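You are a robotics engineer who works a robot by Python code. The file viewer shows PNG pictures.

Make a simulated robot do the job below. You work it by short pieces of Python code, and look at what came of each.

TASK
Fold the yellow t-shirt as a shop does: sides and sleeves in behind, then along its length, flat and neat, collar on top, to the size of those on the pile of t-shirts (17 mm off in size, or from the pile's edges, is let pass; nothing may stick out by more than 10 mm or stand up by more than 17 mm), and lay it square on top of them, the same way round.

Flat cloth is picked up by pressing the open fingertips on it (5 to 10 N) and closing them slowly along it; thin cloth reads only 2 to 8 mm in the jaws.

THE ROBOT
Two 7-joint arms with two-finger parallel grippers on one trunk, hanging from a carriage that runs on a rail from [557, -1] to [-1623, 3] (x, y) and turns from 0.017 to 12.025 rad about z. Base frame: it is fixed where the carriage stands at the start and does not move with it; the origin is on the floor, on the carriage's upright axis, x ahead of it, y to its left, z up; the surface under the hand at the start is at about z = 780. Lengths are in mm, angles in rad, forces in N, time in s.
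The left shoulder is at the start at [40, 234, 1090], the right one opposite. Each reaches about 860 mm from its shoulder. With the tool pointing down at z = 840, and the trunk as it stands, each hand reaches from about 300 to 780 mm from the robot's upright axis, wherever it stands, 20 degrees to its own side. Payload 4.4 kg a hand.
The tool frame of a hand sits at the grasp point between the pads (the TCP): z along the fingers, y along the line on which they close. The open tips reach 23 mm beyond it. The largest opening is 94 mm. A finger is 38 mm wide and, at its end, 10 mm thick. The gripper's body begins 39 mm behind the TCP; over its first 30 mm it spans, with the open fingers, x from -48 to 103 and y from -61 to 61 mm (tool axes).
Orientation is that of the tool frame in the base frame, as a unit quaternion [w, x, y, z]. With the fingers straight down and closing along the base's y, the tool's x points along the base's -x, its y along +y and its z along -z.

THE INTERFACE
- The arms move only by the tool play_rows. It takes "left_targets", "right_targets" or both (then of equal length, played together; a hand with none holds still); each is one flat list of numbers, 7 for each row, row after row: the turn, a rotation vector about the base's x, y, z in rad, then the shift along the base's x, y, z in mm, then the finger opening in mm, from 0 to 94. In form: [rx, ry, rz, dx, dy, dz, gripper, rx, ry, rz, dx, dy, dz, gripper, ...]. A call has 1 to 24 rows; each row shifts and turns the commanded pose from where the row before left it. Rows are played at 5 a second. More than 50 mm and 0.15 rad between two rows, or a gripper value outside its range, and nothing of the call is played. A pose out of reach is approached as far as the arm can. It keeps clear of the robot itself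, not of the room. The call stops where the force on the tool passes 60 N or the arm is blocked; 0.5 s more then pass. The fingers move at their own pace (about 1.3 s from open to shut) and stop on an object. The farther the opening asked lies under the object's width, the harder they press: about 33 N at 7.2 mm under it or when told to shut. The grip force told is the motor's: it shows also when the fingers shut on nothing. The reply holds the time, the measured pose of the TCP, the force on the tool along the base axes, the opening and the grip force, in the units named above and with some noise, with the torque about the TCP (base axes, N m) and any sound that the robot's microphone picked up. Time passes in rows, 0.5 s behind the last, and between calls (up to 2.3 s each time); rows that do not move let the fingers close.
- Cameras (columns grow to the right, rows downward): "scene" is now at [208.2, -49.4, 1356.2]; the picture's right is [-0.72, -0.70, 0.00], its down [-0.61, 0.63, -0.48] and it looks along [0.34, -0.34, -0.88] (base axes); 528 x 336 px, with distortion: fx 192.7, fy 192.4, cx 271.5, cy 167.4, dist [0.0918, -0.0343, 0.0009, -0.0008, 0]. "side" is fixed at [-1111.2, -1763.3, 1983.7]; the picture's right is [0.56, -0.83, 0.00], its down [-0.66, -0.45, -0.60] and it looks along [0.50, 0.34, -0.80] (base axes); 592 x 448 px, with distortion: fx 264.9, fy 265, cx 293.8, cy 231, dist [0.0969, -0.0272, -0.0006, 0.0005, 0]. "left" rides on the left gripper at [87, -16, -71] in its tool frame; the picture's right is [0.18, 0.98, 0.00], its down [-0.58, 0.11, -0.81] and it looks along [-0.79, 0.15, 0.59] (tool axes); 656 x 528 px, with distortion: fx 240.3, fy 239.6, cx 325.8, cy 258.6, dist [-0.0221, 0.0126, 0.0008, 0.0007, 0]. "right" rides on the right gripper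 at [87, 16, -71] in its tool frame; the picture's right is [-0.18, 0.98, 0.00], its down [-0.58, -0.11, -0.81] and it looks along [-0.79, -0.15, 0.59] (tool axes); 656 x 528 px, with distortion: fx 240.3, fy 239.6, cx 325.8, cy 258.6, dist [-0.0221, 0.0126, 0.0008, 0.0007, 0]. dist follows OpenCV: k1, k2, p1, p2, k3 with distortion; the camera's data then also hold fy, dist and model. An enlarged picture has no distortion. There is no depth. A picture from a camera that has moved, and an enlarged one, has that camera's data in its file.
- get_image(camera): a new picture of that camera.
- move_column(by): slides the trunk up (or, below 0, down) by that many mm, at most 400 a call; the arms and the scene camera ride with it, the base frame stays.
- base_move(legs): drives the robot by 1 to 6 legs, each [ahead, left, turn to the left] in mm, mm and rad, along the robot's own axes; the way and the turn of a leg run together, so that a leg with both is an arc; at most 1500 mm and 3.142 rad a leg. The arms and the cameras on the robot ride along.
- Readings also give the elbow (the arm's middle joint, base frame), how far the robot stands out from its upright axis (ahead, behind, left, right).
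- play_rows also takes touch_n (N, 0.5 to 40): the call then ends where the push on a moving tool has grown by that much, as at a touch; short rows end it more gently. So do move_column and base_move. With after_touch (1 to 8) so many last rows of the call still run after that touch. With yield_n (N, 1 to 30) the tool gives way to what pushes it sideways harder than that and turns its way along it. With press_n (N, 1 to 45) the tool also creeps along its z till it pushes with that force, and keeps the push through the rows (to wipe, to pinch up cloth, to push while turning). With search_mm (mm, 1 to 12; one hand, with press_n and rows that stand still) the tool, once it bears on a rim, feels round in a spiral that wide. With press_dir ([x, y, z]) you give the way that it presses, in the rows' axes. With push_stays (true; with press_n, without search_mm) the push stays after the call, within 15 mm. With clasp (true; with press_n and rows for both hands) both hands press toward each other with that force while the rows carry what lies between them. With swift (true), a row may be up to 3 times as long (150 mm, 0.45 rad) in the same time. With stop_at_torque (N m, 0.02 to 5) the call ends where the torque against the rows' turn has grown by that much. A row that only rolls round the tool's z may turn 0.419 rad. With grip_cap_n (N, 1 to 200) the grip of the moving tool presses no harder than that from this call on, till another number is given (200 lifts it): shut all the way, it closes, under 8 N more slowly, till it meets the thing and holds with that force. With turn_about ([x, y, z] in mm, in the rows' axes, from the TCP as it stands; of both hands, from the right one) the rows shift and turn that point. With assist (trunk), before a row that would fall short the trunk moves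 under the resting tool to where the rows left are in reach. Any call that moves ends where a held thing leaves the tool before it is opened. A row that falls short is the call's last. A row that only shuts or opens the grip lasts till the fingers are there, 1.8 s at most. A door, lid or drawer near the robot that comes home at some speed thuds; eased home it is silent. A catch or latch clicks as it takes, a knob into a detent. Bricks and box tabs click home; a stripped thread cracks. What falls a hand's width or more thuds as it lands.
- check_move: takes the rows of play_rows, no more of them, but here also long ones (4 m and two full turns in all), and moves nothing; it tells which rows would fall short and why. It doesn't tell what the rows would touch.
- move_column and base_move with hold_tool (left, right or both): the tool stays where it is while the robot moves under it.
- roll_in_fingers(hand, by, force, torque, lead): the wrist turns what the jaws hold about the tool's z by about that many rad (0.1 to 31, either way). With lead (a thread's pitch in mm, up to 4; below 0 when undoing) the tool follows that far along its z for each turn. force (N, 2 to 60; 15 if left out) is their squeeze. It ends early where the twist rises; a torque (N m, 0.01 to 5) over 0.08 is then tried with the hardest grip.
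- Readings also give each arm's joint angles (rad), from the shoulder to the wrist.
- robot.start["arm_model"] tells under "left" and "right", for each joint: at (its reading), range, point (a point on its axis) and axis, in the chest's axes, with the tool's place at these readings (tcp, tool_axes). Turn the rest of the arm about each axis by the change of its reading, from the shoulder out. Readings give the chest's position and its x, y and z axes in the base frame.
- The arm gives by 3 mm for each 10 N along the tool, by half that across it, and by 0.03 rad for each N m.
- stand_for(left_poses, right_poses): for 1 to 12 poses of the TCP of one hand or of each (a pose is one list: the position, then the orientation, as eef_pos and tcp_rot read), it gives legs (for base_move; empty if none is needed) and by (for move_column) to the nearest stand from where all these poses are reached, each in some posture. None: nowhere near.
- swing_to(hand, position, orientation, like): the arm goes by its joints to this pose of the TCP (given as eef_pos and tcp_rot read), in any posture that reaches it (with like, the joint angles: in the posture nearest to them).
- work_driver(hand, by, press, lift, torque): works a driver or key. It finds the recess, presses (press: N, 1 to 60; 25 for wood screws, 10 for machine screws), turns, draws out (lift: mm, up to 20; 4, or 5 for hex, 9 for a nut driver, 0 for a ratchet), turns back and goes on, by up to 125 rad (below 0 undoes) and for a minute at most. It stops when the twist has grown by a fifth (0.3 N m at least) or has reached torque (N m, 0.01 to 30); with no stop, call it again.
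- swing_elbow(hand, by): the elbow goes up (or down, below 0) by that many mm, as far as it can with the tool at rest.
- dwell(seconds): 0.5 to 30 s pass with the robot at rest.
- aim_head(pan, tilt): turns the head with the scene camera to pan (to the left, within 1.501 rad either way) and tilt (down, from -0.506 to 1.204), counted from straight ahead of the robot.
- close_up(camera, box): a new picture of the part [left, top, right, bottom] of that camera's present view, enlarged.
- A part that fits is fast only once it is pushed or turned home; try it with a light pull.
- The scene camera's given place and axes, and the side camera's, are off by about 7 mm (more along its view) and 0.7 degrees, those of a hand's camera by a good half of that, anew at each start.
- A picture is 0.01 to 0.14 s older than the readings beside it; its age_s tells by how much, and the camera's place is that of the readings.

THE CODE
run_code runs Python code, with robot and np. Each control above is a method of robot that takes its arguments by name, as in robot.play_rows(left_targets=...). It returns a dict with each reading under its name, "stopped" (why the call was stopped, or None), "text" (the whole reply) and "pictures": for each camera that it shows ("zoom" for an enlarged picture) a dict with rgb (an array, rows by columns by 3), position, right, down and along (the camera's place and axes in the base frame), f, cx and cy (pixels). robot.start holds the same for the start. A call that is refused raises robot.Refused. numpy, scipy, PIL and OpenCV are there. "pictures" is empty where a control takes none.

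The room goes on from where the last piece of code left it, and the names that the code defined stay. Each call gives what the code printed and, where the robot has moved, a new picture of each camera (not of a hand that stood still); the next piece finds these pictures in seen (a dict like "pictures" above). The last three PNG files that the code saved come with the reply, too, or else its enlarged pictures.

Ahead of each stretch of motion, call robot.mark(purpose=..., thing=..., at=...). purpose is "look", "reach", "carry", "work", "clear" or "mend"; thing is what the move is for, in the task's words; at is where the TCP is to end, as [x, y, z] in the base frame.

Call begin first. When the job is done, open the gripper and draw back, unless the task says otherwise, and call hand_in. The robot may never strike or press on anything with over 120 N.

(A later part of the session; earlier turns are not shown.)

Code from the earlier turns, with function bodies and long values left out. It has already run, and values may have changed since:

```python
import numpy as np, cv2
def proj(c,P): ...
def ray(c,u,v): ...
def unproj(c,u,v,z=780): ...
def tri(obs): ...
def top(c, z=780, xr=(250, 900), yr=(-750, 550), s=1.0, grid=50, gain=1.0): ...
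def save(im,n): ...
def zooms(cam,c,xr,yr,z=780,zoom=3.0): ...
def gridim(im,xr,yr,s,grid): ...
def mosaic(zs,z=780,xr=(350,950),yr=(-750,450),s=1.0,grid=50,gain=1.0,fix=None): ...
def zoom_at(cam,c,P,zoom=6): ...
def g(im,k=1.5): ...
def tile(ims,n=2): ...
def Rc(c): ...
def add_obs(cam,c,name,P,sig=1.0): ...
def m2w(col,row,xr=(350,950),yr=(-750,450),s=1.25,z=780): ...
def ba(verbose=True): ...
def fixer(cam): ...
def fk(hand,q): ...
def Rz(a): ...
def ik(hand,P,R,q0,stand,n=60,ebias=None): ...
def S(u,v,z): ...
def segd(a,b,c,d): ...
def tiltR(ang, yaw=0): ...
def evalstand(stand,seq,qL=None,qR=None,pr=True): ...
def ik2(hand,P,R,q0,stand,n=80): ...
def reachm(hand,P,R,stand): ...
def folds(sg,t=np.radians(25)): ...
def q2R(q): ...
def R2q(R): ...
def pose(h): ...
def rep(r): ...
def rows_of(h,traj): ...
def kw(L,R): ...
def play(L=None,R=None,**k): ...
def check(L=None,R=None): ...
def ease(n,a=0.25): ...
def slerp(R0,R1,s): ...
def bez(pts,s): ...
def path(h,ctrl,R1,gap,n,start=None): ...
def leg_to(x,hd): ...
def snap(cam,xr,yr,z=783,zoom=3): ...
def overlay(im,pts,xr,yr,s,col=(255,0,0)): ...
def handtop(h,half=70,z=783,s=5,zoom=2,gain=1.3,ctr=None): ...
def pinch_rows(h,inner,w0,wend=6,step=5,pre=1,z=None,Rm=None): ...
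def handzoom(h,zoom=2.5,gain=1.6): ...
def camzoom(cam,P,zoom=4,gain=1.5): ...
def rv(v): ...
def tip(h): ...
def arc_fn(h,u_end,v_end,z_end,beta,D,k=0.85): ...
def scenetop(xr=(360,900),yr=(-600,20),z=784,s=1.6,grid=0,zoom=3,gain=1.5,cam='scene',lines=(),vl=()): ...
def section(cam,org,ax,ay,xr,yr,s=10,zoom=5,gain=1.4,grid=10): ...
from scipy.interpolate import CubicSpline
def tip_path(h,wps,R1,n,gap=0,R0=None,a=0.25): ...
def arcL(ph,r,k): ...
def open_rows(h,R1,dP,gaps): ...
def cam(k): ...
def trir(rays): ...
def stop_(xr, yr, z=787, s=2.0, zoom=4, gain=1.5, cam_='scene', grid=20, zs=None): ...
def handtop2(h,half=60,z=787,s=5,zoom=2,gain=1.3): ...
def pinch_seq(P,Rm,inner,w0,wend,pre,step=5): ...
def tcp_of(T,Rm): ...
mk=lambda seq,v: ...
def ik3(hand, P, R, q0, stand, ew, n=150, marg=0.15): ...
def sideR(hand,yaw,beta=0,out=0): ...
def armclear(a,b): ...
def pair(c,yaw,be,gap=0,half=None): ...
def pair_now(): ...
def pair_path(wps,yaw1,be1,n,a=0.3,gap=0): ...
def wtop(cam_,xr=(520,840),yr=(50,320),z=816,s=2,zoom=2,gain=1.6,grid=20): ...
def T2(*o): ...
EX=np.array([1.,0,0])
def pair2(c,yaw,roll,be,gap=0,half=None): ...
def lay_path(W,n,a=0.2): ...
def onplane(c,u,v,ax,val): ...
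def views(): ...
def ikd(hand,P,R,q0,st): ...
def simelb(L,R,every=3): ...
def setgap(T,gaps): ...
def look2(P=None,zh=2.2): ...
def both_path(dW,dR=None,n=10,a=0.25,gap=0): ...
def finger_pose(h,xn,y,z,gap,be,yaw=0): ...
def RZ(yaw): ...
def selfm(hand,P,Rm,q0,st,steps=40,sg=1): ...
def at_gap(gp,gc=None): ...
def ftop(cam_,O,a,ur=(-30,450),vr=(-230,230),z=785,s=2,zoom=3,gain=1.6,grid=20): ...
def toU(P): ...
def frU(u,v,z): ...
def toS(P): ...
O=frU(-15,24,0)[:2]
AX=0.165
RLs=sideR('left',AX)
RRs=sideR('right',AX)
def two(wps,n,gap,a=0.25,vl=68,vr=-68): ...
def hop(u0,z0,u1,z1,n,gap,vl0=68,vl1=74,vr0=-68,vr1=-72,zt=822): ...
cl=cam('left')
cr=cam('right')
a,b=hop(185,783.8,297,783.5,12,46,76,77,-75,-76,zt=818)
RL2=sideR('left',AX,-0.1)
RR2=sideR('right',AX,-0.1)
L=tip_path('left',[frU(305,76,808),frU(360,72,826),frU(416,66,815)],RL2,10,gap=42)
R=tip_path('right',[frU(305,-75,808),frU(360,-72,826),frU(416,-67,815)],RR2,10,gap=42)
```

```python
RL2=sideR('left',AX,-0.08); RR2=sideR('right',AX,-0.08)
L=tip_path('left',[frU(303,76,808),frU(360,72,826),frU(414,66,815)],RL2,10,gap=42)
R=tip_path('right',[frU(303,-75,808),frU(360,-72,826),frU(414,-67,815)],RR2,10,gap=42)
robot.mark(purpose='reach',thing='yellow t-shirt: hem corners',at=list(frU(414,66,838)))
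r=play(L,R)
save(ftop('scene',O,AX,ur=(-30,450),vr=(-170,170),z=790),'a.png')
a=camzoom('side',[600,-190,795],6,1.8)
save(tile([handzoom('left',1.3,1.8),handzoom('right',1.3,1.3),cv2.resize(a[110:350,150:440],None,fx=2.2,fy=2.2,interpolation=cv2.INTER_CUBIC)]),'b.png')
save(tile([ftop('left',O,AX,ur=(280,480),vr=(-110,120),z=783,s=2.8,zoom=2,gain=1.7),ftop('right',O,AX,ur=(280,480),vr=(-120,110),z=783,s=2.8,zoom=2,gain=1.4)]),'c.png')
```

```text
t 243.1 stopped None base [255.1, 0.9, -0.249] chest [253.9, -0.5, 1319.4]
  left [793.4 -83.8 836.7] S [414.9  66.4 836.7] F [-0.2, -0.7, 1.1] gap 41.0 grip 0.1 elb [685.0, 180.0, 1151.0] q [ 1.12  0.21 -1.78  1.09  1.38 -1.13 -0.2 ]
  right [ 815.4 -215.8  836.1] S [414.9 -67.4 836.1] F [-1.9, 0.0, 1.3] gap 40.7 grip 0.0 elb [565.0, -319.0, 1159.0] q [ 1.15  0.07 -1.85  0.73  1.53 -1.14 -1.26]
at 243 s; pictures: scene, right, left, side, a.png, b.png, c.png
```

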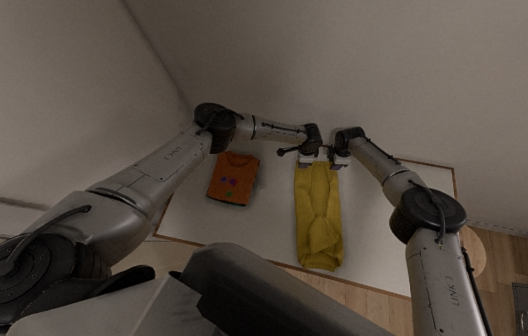

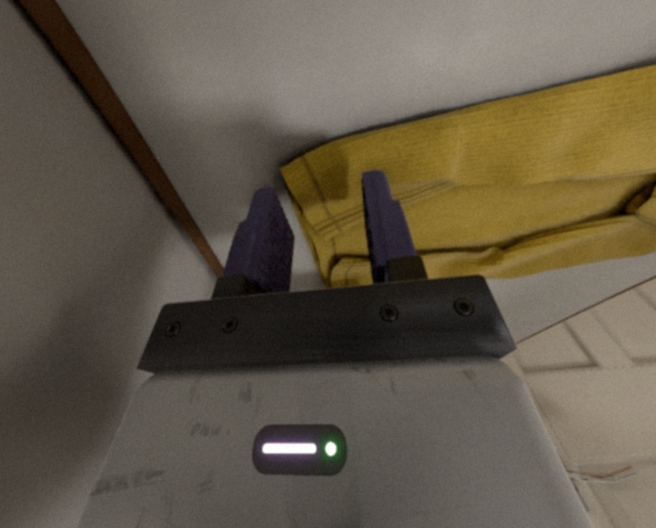

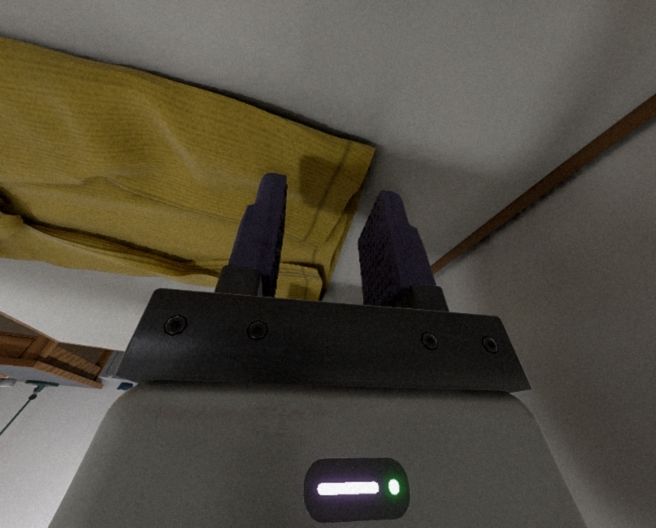

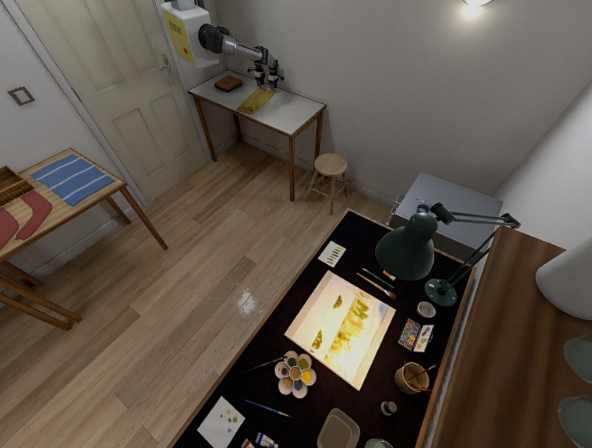

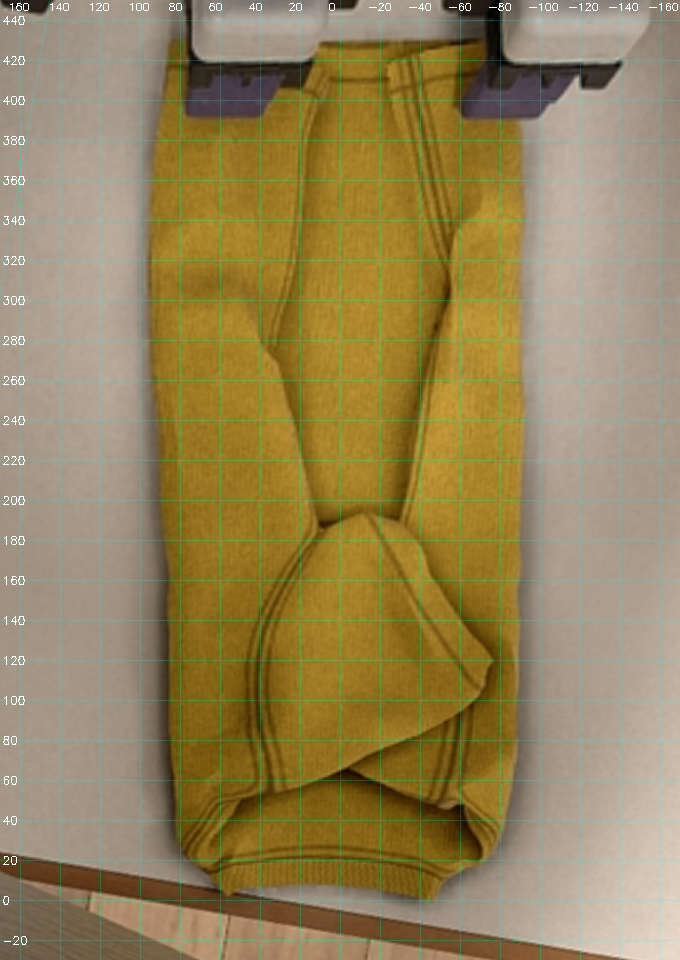

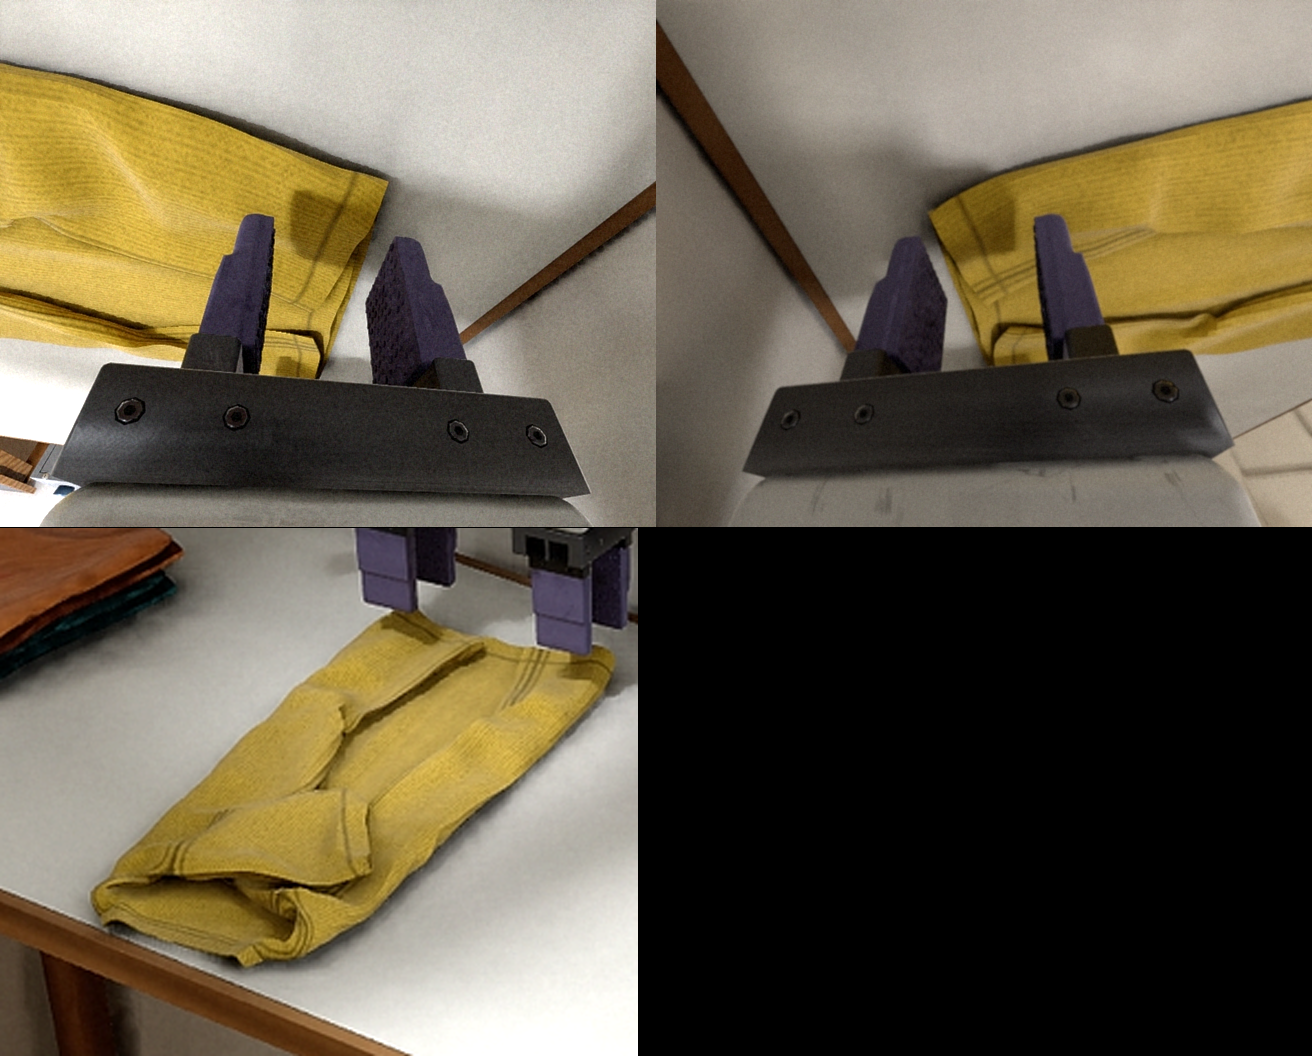

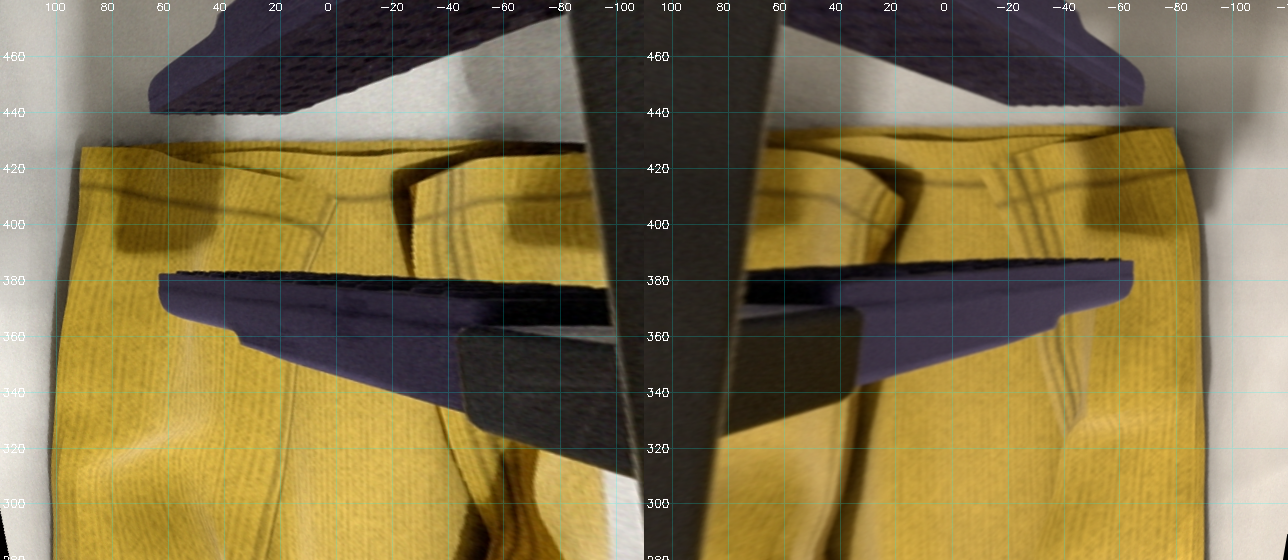

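```python
TLh=frU(412,70,783.2); TRh=frU(417,-62,783.6)
L=tip_path('left',[TLh],RL2,6,gap=41); R=tip_path('right',[TRh],RR2,6,gap=41)
robot.mark(purpose='reach',thing='yellow t-shirt: hem corners',at=list(tcp_of(TLh,RL2)))
r=play(L,R)
print(tip('left'),tip('right'))
save(tile([handzoom('left',2.5,1.8),handzoom('right',2.5,1.3)]),'b.png')
```

```text
t 244.8 stopped None base [255.1, 0.9, -0.249] chest [254.0, -0.5, 1319.4]
  left [792.9 -80.5 806.8] S [415.   69.7 806.8] F [1.2, -0.2, 0.1] gap 41.0 grip 0.0 elb [674.0, 171.0, 1133.0] q [ 1.07  0.18 -1.78  0.99  1.37 -1.09 -0.26]
  right [ 818.3 -210.1  806.7] S [418.7 -62.3 806.7] F [0.7, -1.2, 2.6] gap 40.7 grip 0.3 elb [560.0, -282.0, 1137.0] q [ 1.08 -0.02 -1.83  0.53  1.53 -1.1  -1.36]
[791.03874559 -80.85010513 783.87810744] [ 816.60200586 -210.47066974  783.76575879]
at 245 s; pictures: scene, right, left, side, b.png
```

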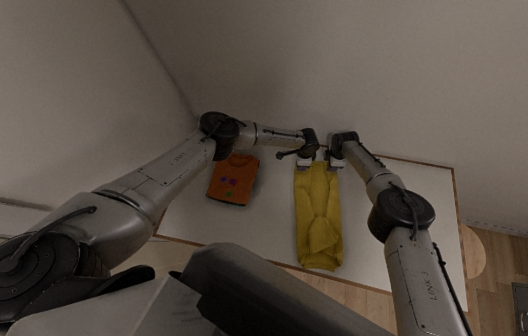

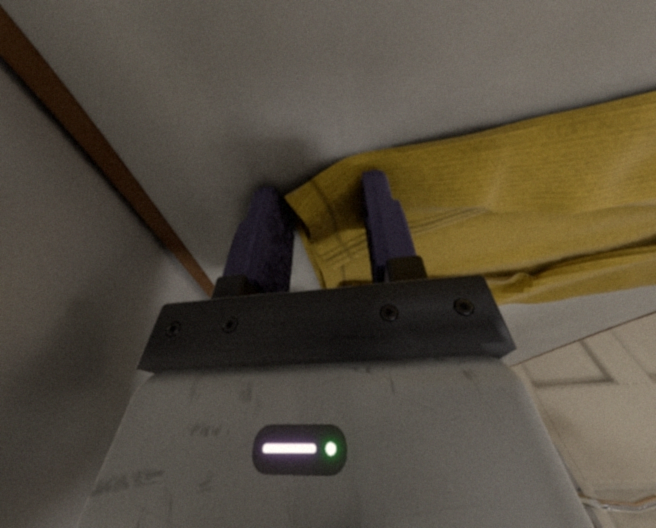

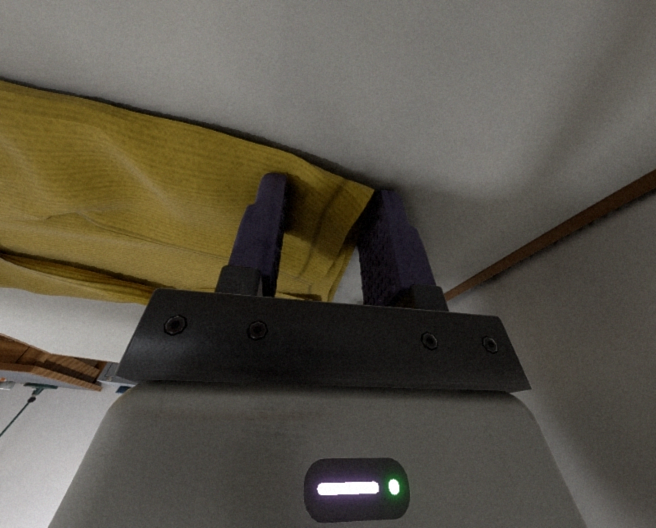

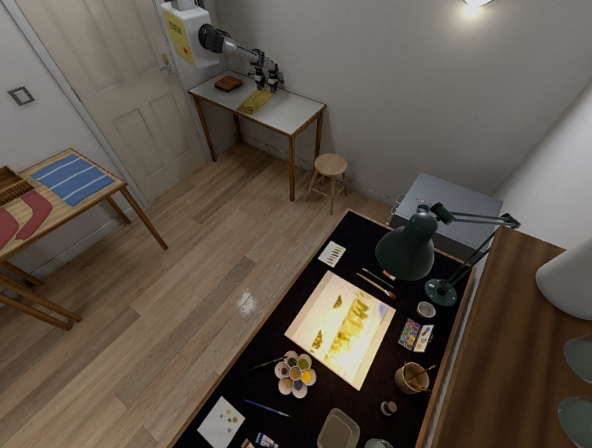

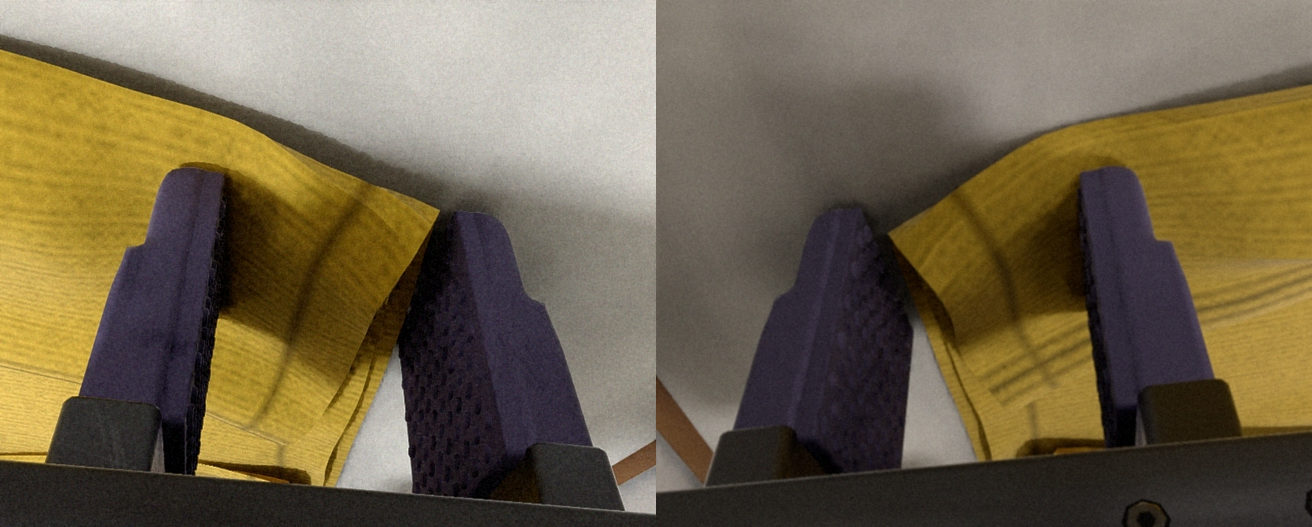

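```python
eu=Rz(AX)@EX
L=pinch_seq(pose('left')[0],RL2,-eu,41,6,3,4.5); R=pinch_seq(pose('right')[0],RR2,-eu,41,6,3,4.5)
robot.mark(purpose='work',thing='yellow t-shirt: pinch the hem corners',at=list(L[-1][0]))
r=play(L,R,press_n=7)
print(toU(tip('left')),toU(tip('right')),tip('left')[2],tip('right')[2])
save(tile([handzoom('left',2.5,1.8),handzoom('right',2.5,1.3),handzoom('left',1.1,1.8),handzoom('right',1.1,1.3)]),'b.png')
```

```text
t 247.5 stopped None base [255.1, 0.9, -0.249] chest [254.7, -0.5, 1319.5]
  left [777.9 -84.4 806.3] S [399.5  68.3 806.3] F [0.7, -0.9, 7.7] gap 4.9 grip 33.2 elb [673.0, 176.0, 1131.0] q [ 1.06  0.19 -1.78  1.05  1.34 -1.09 -0.2 ]
  right [ 803.4 -213.3  807. ] S [403.5 -63.  807. ] F [1.7, 1.4, 6.7] gap 4.3 grip 20.6 elb [556.0, -313.0, 1140.0] q [ 1.1   0.06 -1.84  0.7   1.5  -1.1  -1.27]
[397.69759966  68.2931277 ] [401.689961   -62.91761975] 783.3729891370682 784.0722370479433
at 248 s; pictures: scene, right, left, side, b.png
```

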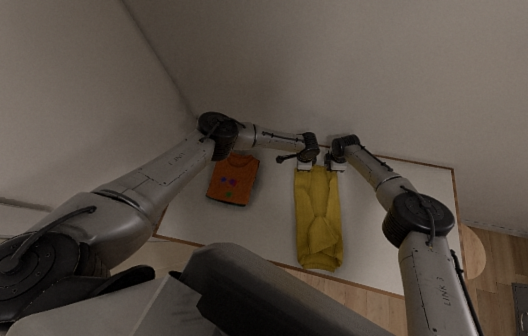

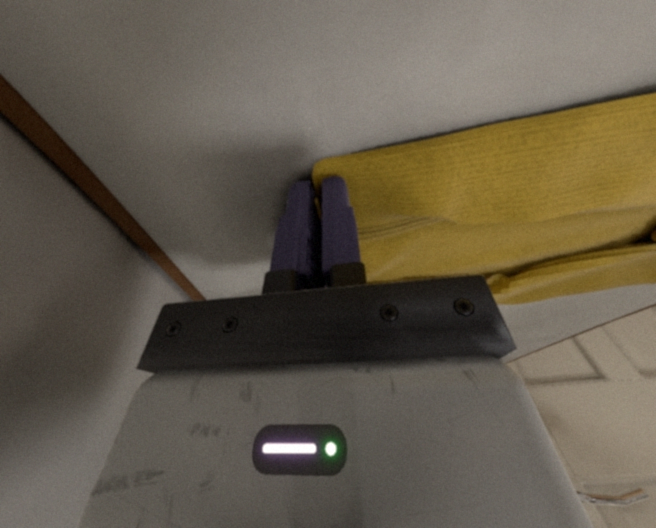

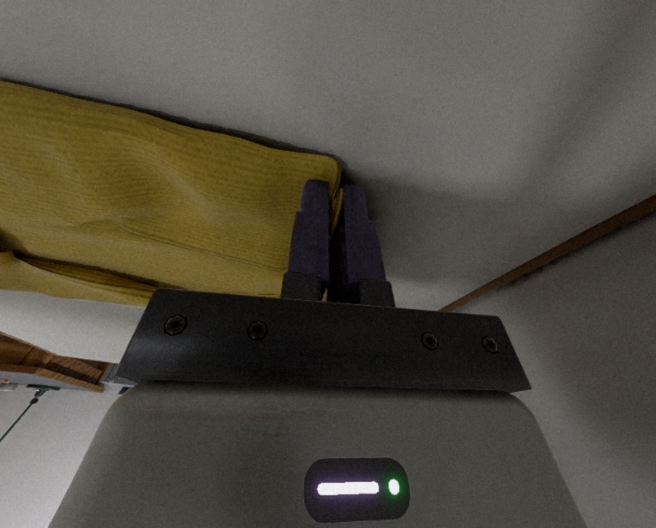

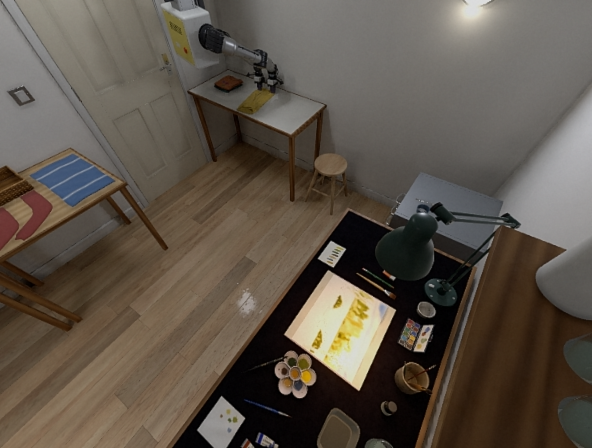

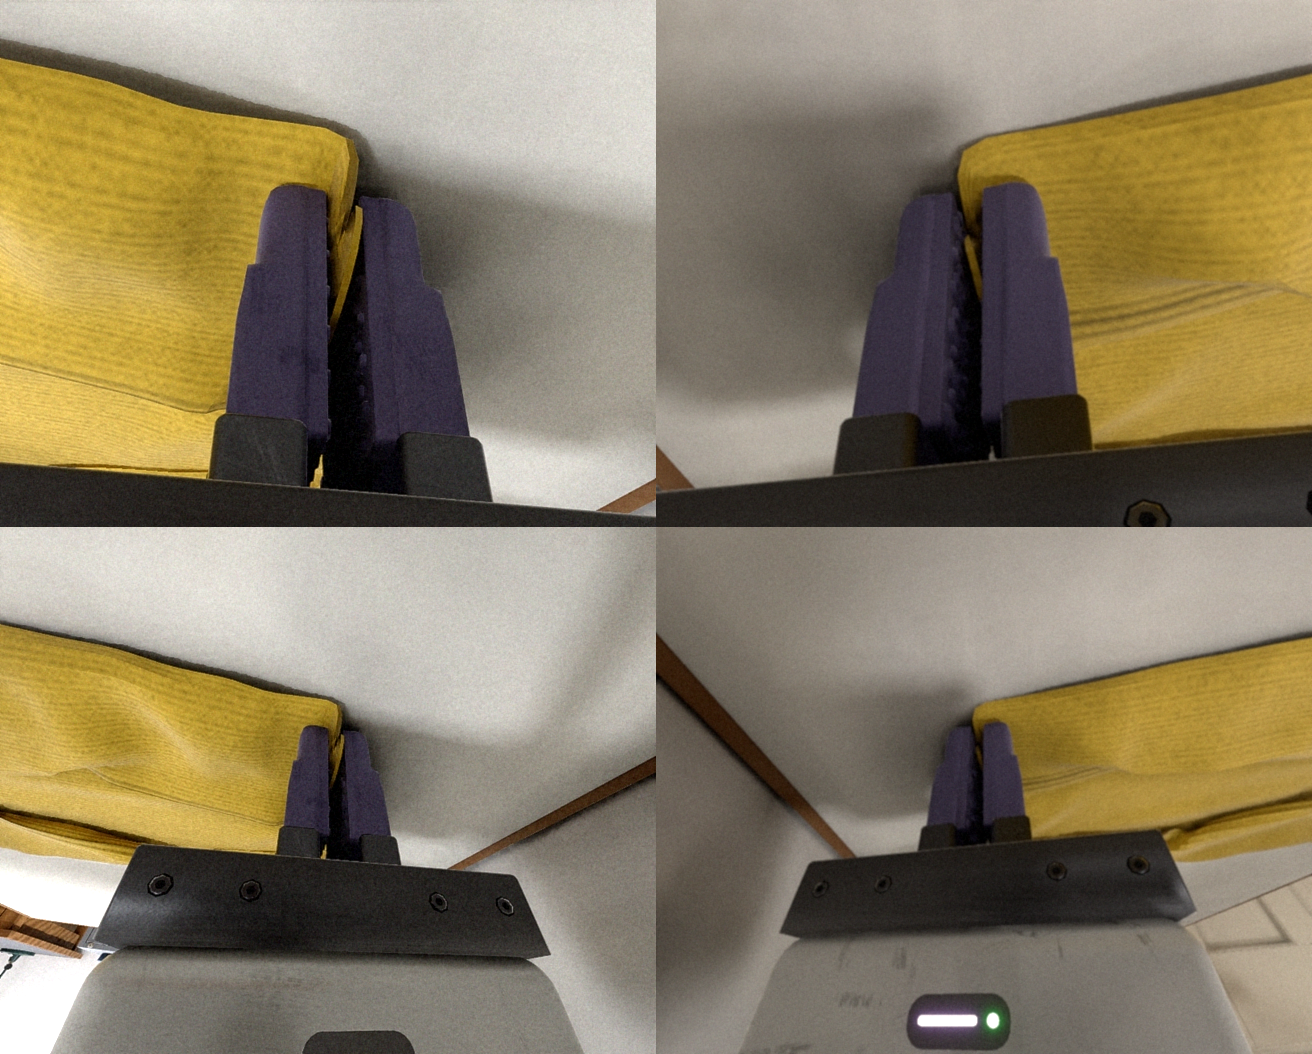

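```python
from scipy.interpolate import PchipInterpolator
oL=np.append(toU(tip('left')),0); oR=np.append(toU(tip('right')),0); mid=(oL+oR)/2; oL-=mid; oR-=mid; print(mid,oL,oR)
def upath(W,n,a=0.2,gap=0):
    # W rows: u,v,z,beta
    W=np.array(W,float); d=np.concatenate([[0],np.cumsum(np.linalg.norm(np.diff(W[:,:3],axis=0),axis=1)**0.8)]); d/=d[-1]
    cs=CubicSpline(d,W,bc_type='natural'); L=[];R=[]
    for w in cs(ease(n,a)):
        for h,o,out in(('left',oL,L),('right',oR,R)):
            Rm_=sideR(h,AX,w[3]); out.append((tcp_of(frU(w[0]+o[0],w[1]+o[1],w[2]),Rm_),Rm_,gap))
    return L,R
W=[[mid[0],mid[1],783.7,-0.08],[416,mid[1],795,0.0],[423,mid[1],825,0.1],[395,2,882,0.2],[330,1,922,0.28],[255,0,932,0.3],[185,-1,912,0.3],[132,-2,868,0.3],[104,-2,826,0.3]]
L,R=upath(W,24,0.15)
check(L,R); simelb(L,R,3)
print([np.round(toS(p[0]+p[1]@[0,0,23])).tolist() for p in L])
```

```text
[399.69378033   2.68775398   0.        ] [-1.99618067 65.60537373  0.        ] [  1.99618067 -65.60537373   0.        ]
left_targets 24 max step 23.5 0.06
right_targets 24 max step 23.5 0.06
every row is in reach
2 0 0 [ 683.  181. 1146.] [ 560. -327. 1152.] [ 1.11  0.21 -1.82  1.11  1.25 -1.08 -0.11] [ 1.13  0.1  -1.85  0.79  1.45 -1.02 -1.2 ]
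5 0 0 [ 702.  201. 1184.] [ 554. -394. 1197.] [ 1.22  0.27 -1.86  1.39  1.1  -1.17  0.15] [ 1.26  0.28 -1.89  1.21  1.29 -0.96 -0.91]
8 0 0 [ 710.  204. 1207.] [ 530. -453. 1231.] [ 1.29  0.28 -1.88  1.65  1.   -1.31  0.39] [ 1.35  0.45 -1.92  1.59  1.12 -0.97 -0.65]
11 0 0 [ 709.  185. 1208.] [ 495. -498. 1243.] [ 1.29  0.23 -1.89  1.84  0.94 -1.45  0.6 ] [ 1.37  0.6  -1.95  1.89  0.95 -1.02 -0.47]
14 0 0 [ 699.  155. 1191.] [ 460. -527. 1238.] [ 1.25  0.15 -1.91  1.93  0.9  -1.55  0.76] [ 1.34  0.72 -1.98  2.1   0.8  -1.07 -0.35]
17 0 0 [ 677.  122. 1157.] [ 425. -545. 1217.] [ 1.16  0.04 -1.96  1.93  0.84 -1.6   0.89] [ 1.25  0.81 -2.04  2.21  0.62 -1.08 -0.27]
20 0 0 [ 647.   99. 1120.] [ 398. -549. 1188.] [ 1.05 -0.04 -2.04  1.85  0.75 -1.59  0.95] [ 1.12  0.85 -2.09  2.2   0.42 -1.05 -0.21]
23 0 0 [ 631.   91. 1103.] [ 389. -547. 1172.] [ 0.99 -0.07 -2.08  1.79  0.71 -1.56  0.96] [ 1.05  0.85 -2.11  2.16  0.34 -1.02 -0.18]
[[402.0, 68.0, 786.0], [409.0, 68.0, 791.0], [418.0, 68.0, 801.0], [421.0, 68.0, 819.0], [418.0, 68.0, 841.0], [409.0, 68.0, 861.0], [395.0, 68.0, 880.0], [378.0, 67.0, 895.0], [359.0, 67.0, 908.0], [339.0, 67.0, 918.0], [317.0, 66.0, 925.0], [294.0, 66.0, 930.0], [271.0, 66.0, 932.0], [248.0, 66.0, 932.0], [226.0, 65.0, 928.0], [204.0, 65.0, 922.0], [183.0, 65.0, 912.0], [164.0, 64.0, 900.0], [147.0, 64.0, 886.0], [131.0, 64.0, 870.0], [119.0, 64.0, 853.0], [110.0, 64.0, 840.0], [105.0, 64.0, 831.0], [102.0, 64.0, 826.0]]
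at 248 s; pictures: scene, side
```

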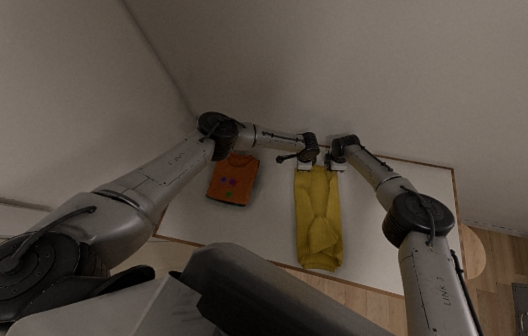

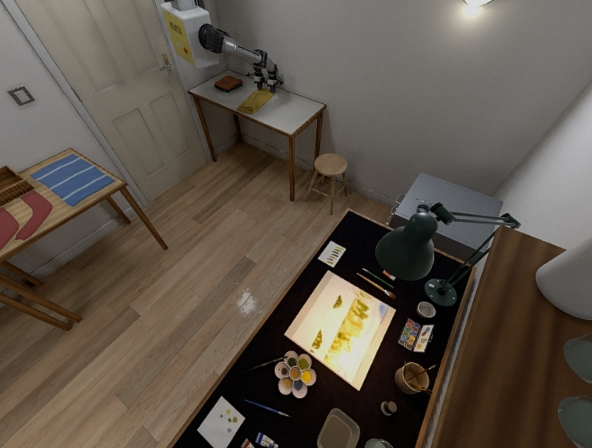

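```python
W=[[mid[0],mid[1],783.7,-0.08],[416,mid[1],795,0.0],[423,mid[1],825,0.1],[395,2,882,0.2],[330,1,922,0.28],[255,0,932,0.3],[188,-1,910,0.3],[140,-2,870,0.3],[120,-2,842,0.3]]
L,R=upath(W,24,0.17)
robot.mark(purpose='work',thing='yellow t-shirt: fold hem up to the shoulders',at=list(L[-1][0]))
r=play(L,R)
save(ftop('scene',O,AX,ur=(-30,350),vr=(-170,170),z=790),'a.png')
a=camzoom('side',[520,-200,800],6,1.8)
save(tile([handzoom('left',1.0,1.8),handzoom('right',1.0,1.3),cv2.resize(a[110:350,150:440],None,fx=2.2,fy=2.2,interpolation=cv2.INTER_CUBIC)]),'b.png')
save(tile([ftop('left',O,AX,ur=(-20,300),vr=(-90,130),z=786,s=2.6,zoom=2,gain=1.7),ftop('right',O,AX,ur=(-20,300),vr=(-130,90),z=786,s=2.6,zoom=2,gain=1.4)]),'c.png')
```

```text
t 252.7 stopped None base [255.1, 0.9, -0.249] chest [253.9, -0.5, 1318.6]
  left [ 491.8 -136.1  859.9] S [108.8  64.3 859.9] F [0.4, 0.3, 0.9] gap 4.7 grip 32.8 elb [640.0, 102.0, 1108.0] q [ 1.01 -0.03 -2.04  1.82  0.72 -1.58  0.93]
  right [ 517.8 -265.3  860.9] S [113.2 -67.4 860.9] F [0.6, 0.3, 2.4] gap 4.1 grip 20.1 elb [395.0, -547.0, 1177.0] q [ 1.08  0.84 -2.08  2.17  0.4  -1.04 -0.2 ]
at 253 s; pictures: scene, right, left, side, a.png, b.png, c.png
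```

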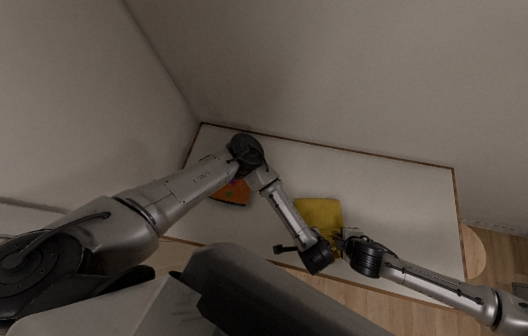

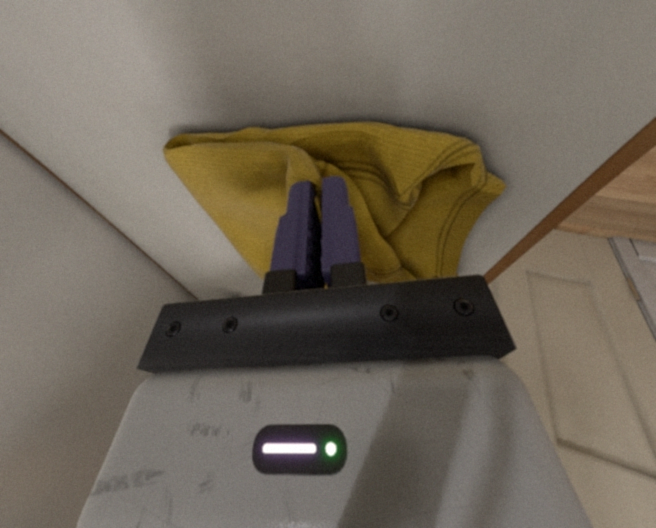

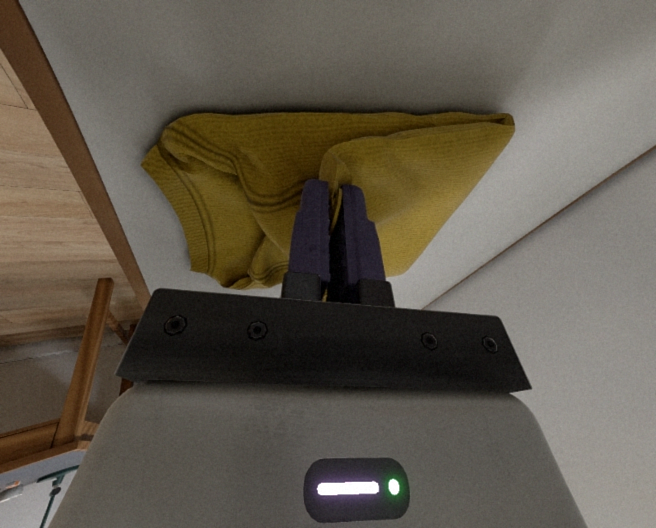

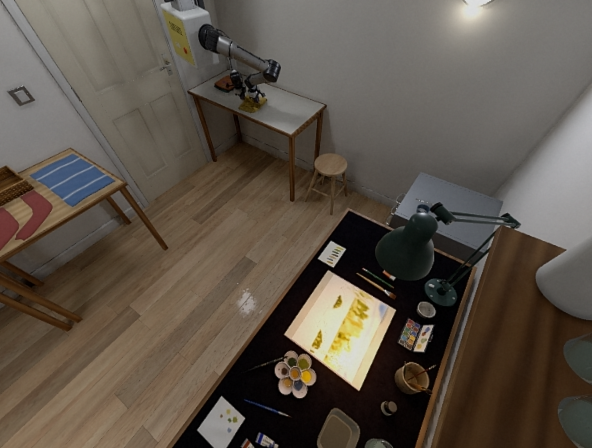

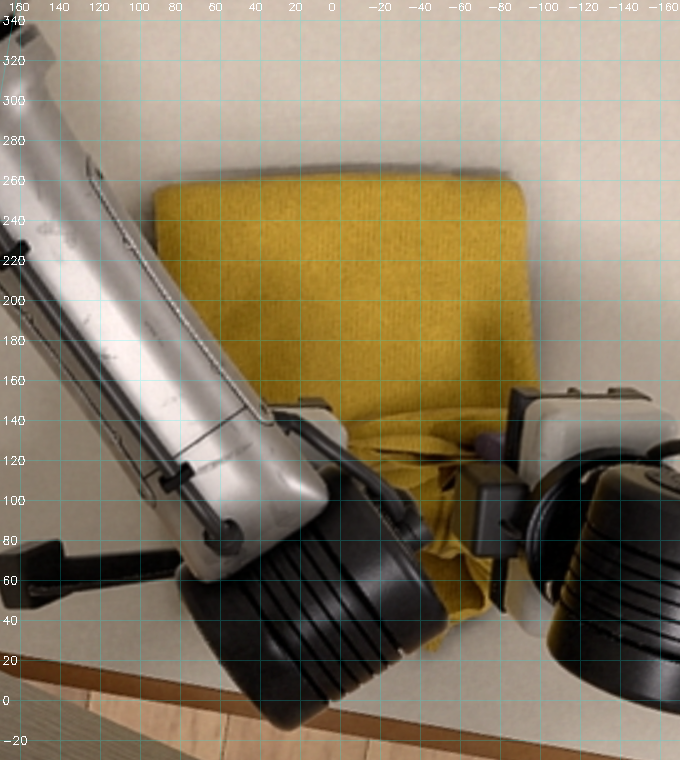

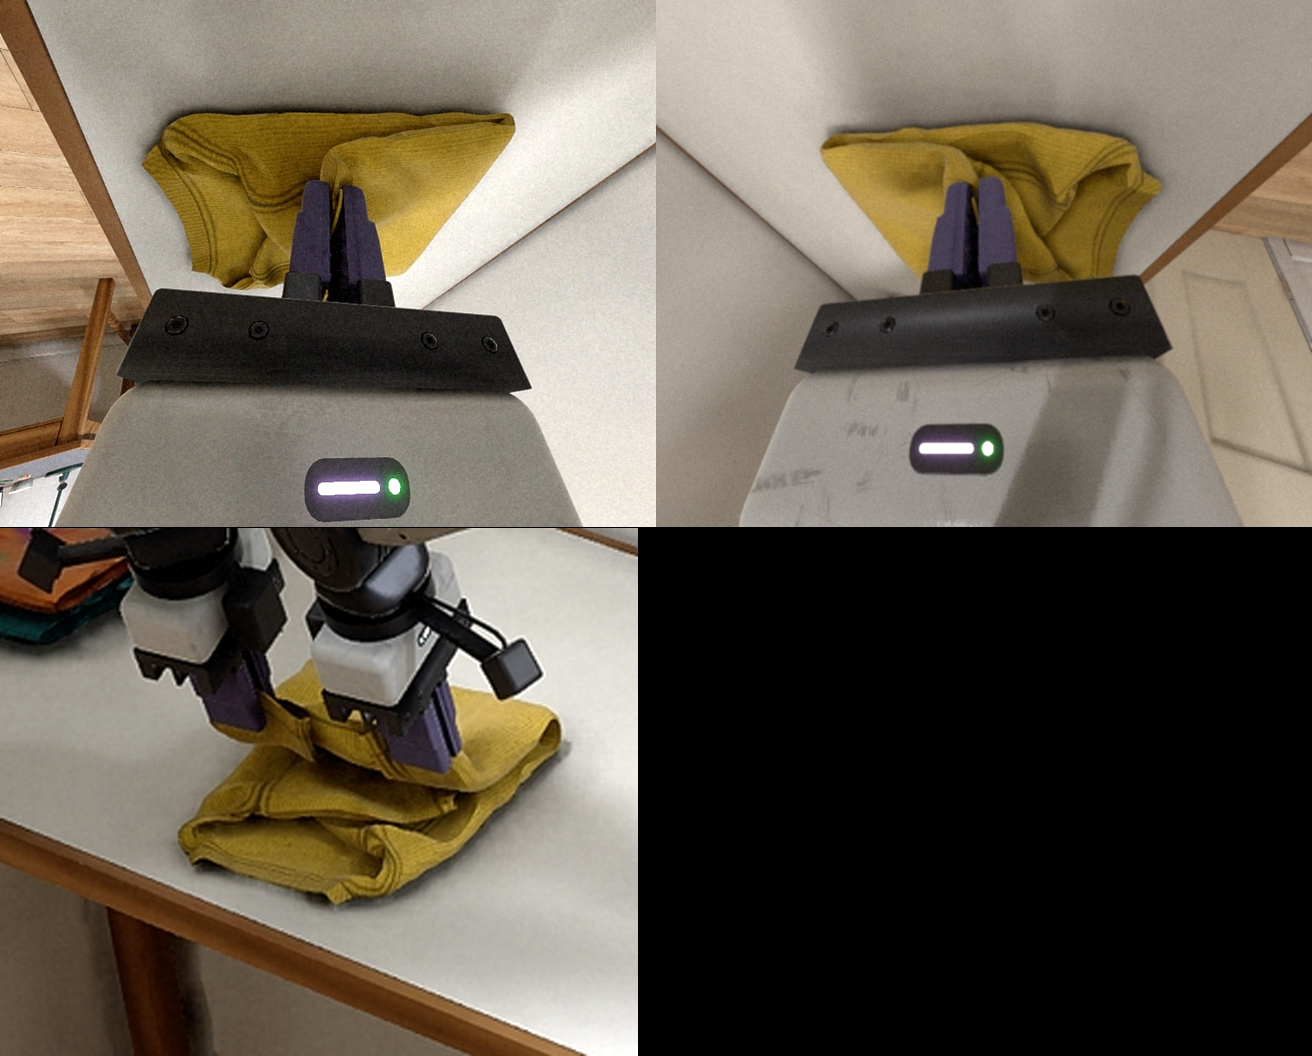

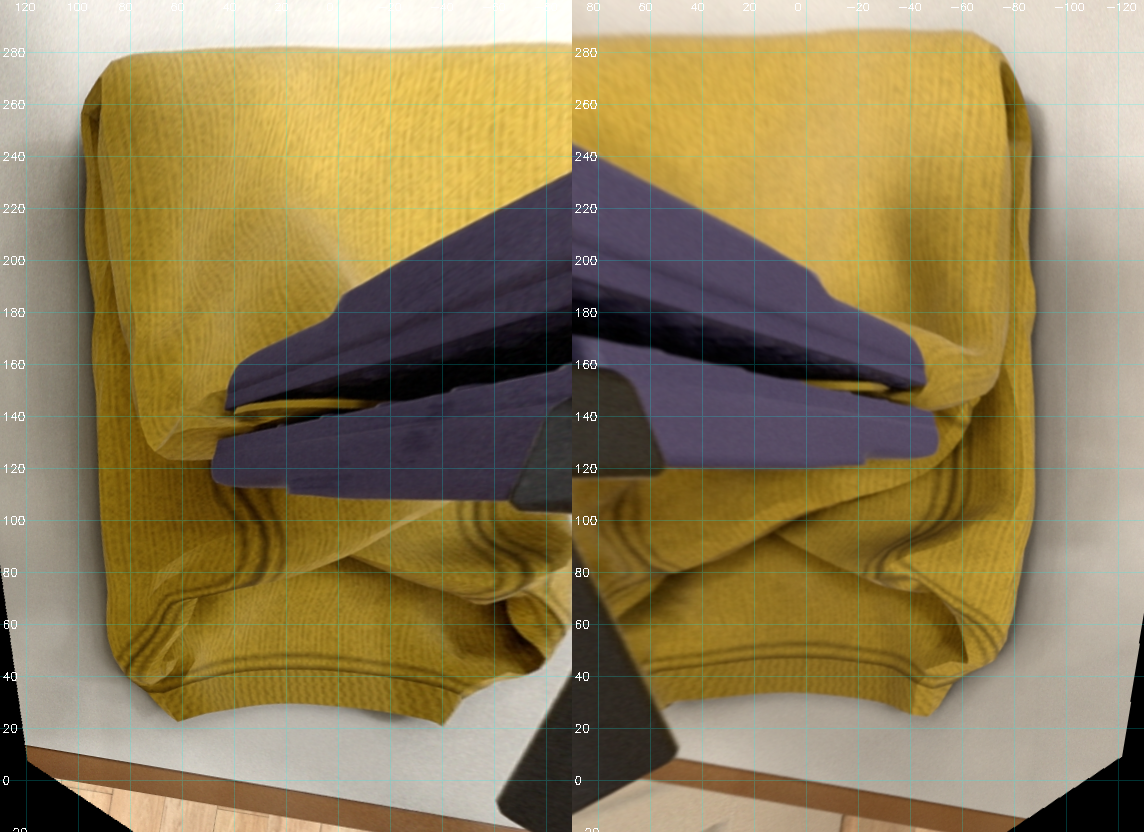

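```python
cur=(np.append(toU(tip('left')),tip('left')[2])+np.append(toU(tip('right')),tip('right')[2]))/2
L,R=upath([[cur[0],cur[1],cur[2],0.3],[99,-1,826,0.33],[88,0,808,0.36],[87,0,796,0.38]],9,0.25)
robot.mark(purpose='work',thing='yellow t-shirt: lay the hem on the shoulders',at=list(L[-1][0]))
r=play(L,R)
save(ftop('scene',O,AX,ur=(-30,350),vr=(-170,170),z=794),'a.png')
a=camzoom('side',[520,-200,800],6,1.8)
save(tile([handzoom('left',1.0,1.8),handzoom('right',1.0,1.3),cv2.resize(a[110:350,150:440],None,fx=2.2,fy=2.2,interpolation=cv2.INTER_CUBIC)]),'b.png')
save(tile([ftop('left',O,AX,ur=(-20,300),vr=(-90,130),z=788,s=2.6,zoom=2,gain=1.7),ftop('right',O,AX,ur=(-20,300),vr=(-130,90),z=788,s=2.6,zoom=2,gain=1.4)]),'c.png')
```

```text
t 254.9 stopped None base [255.1, 0.9, -0.249] chest [253.9, -0.6, 1319.8]
  left [ 459.4 -140.2  817.4] S [ 76.2  65.6 817.4] F [0.2, 0.9, 0.6] gap 4.7 grip 32.9 elb [605.0, 78.0, 1081.0] q [ 0.91 -0.12 -2.14  1.7   0.62 -1.6   1.  ]
  right [ 485.5 -268.8  818. ] S [ 80.8 -65.5 818. ] F [0.1, 0.9, 3.6] gap 4.1 grip 19.8 elb [364.0, -545.0, 1147.0] q [ 0.92  0.86 -2.08  2.11  0.13 -0.99 -0.12]
at 255 s; pictures: scene, right, left, side, a.png, b.png, c.png
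```

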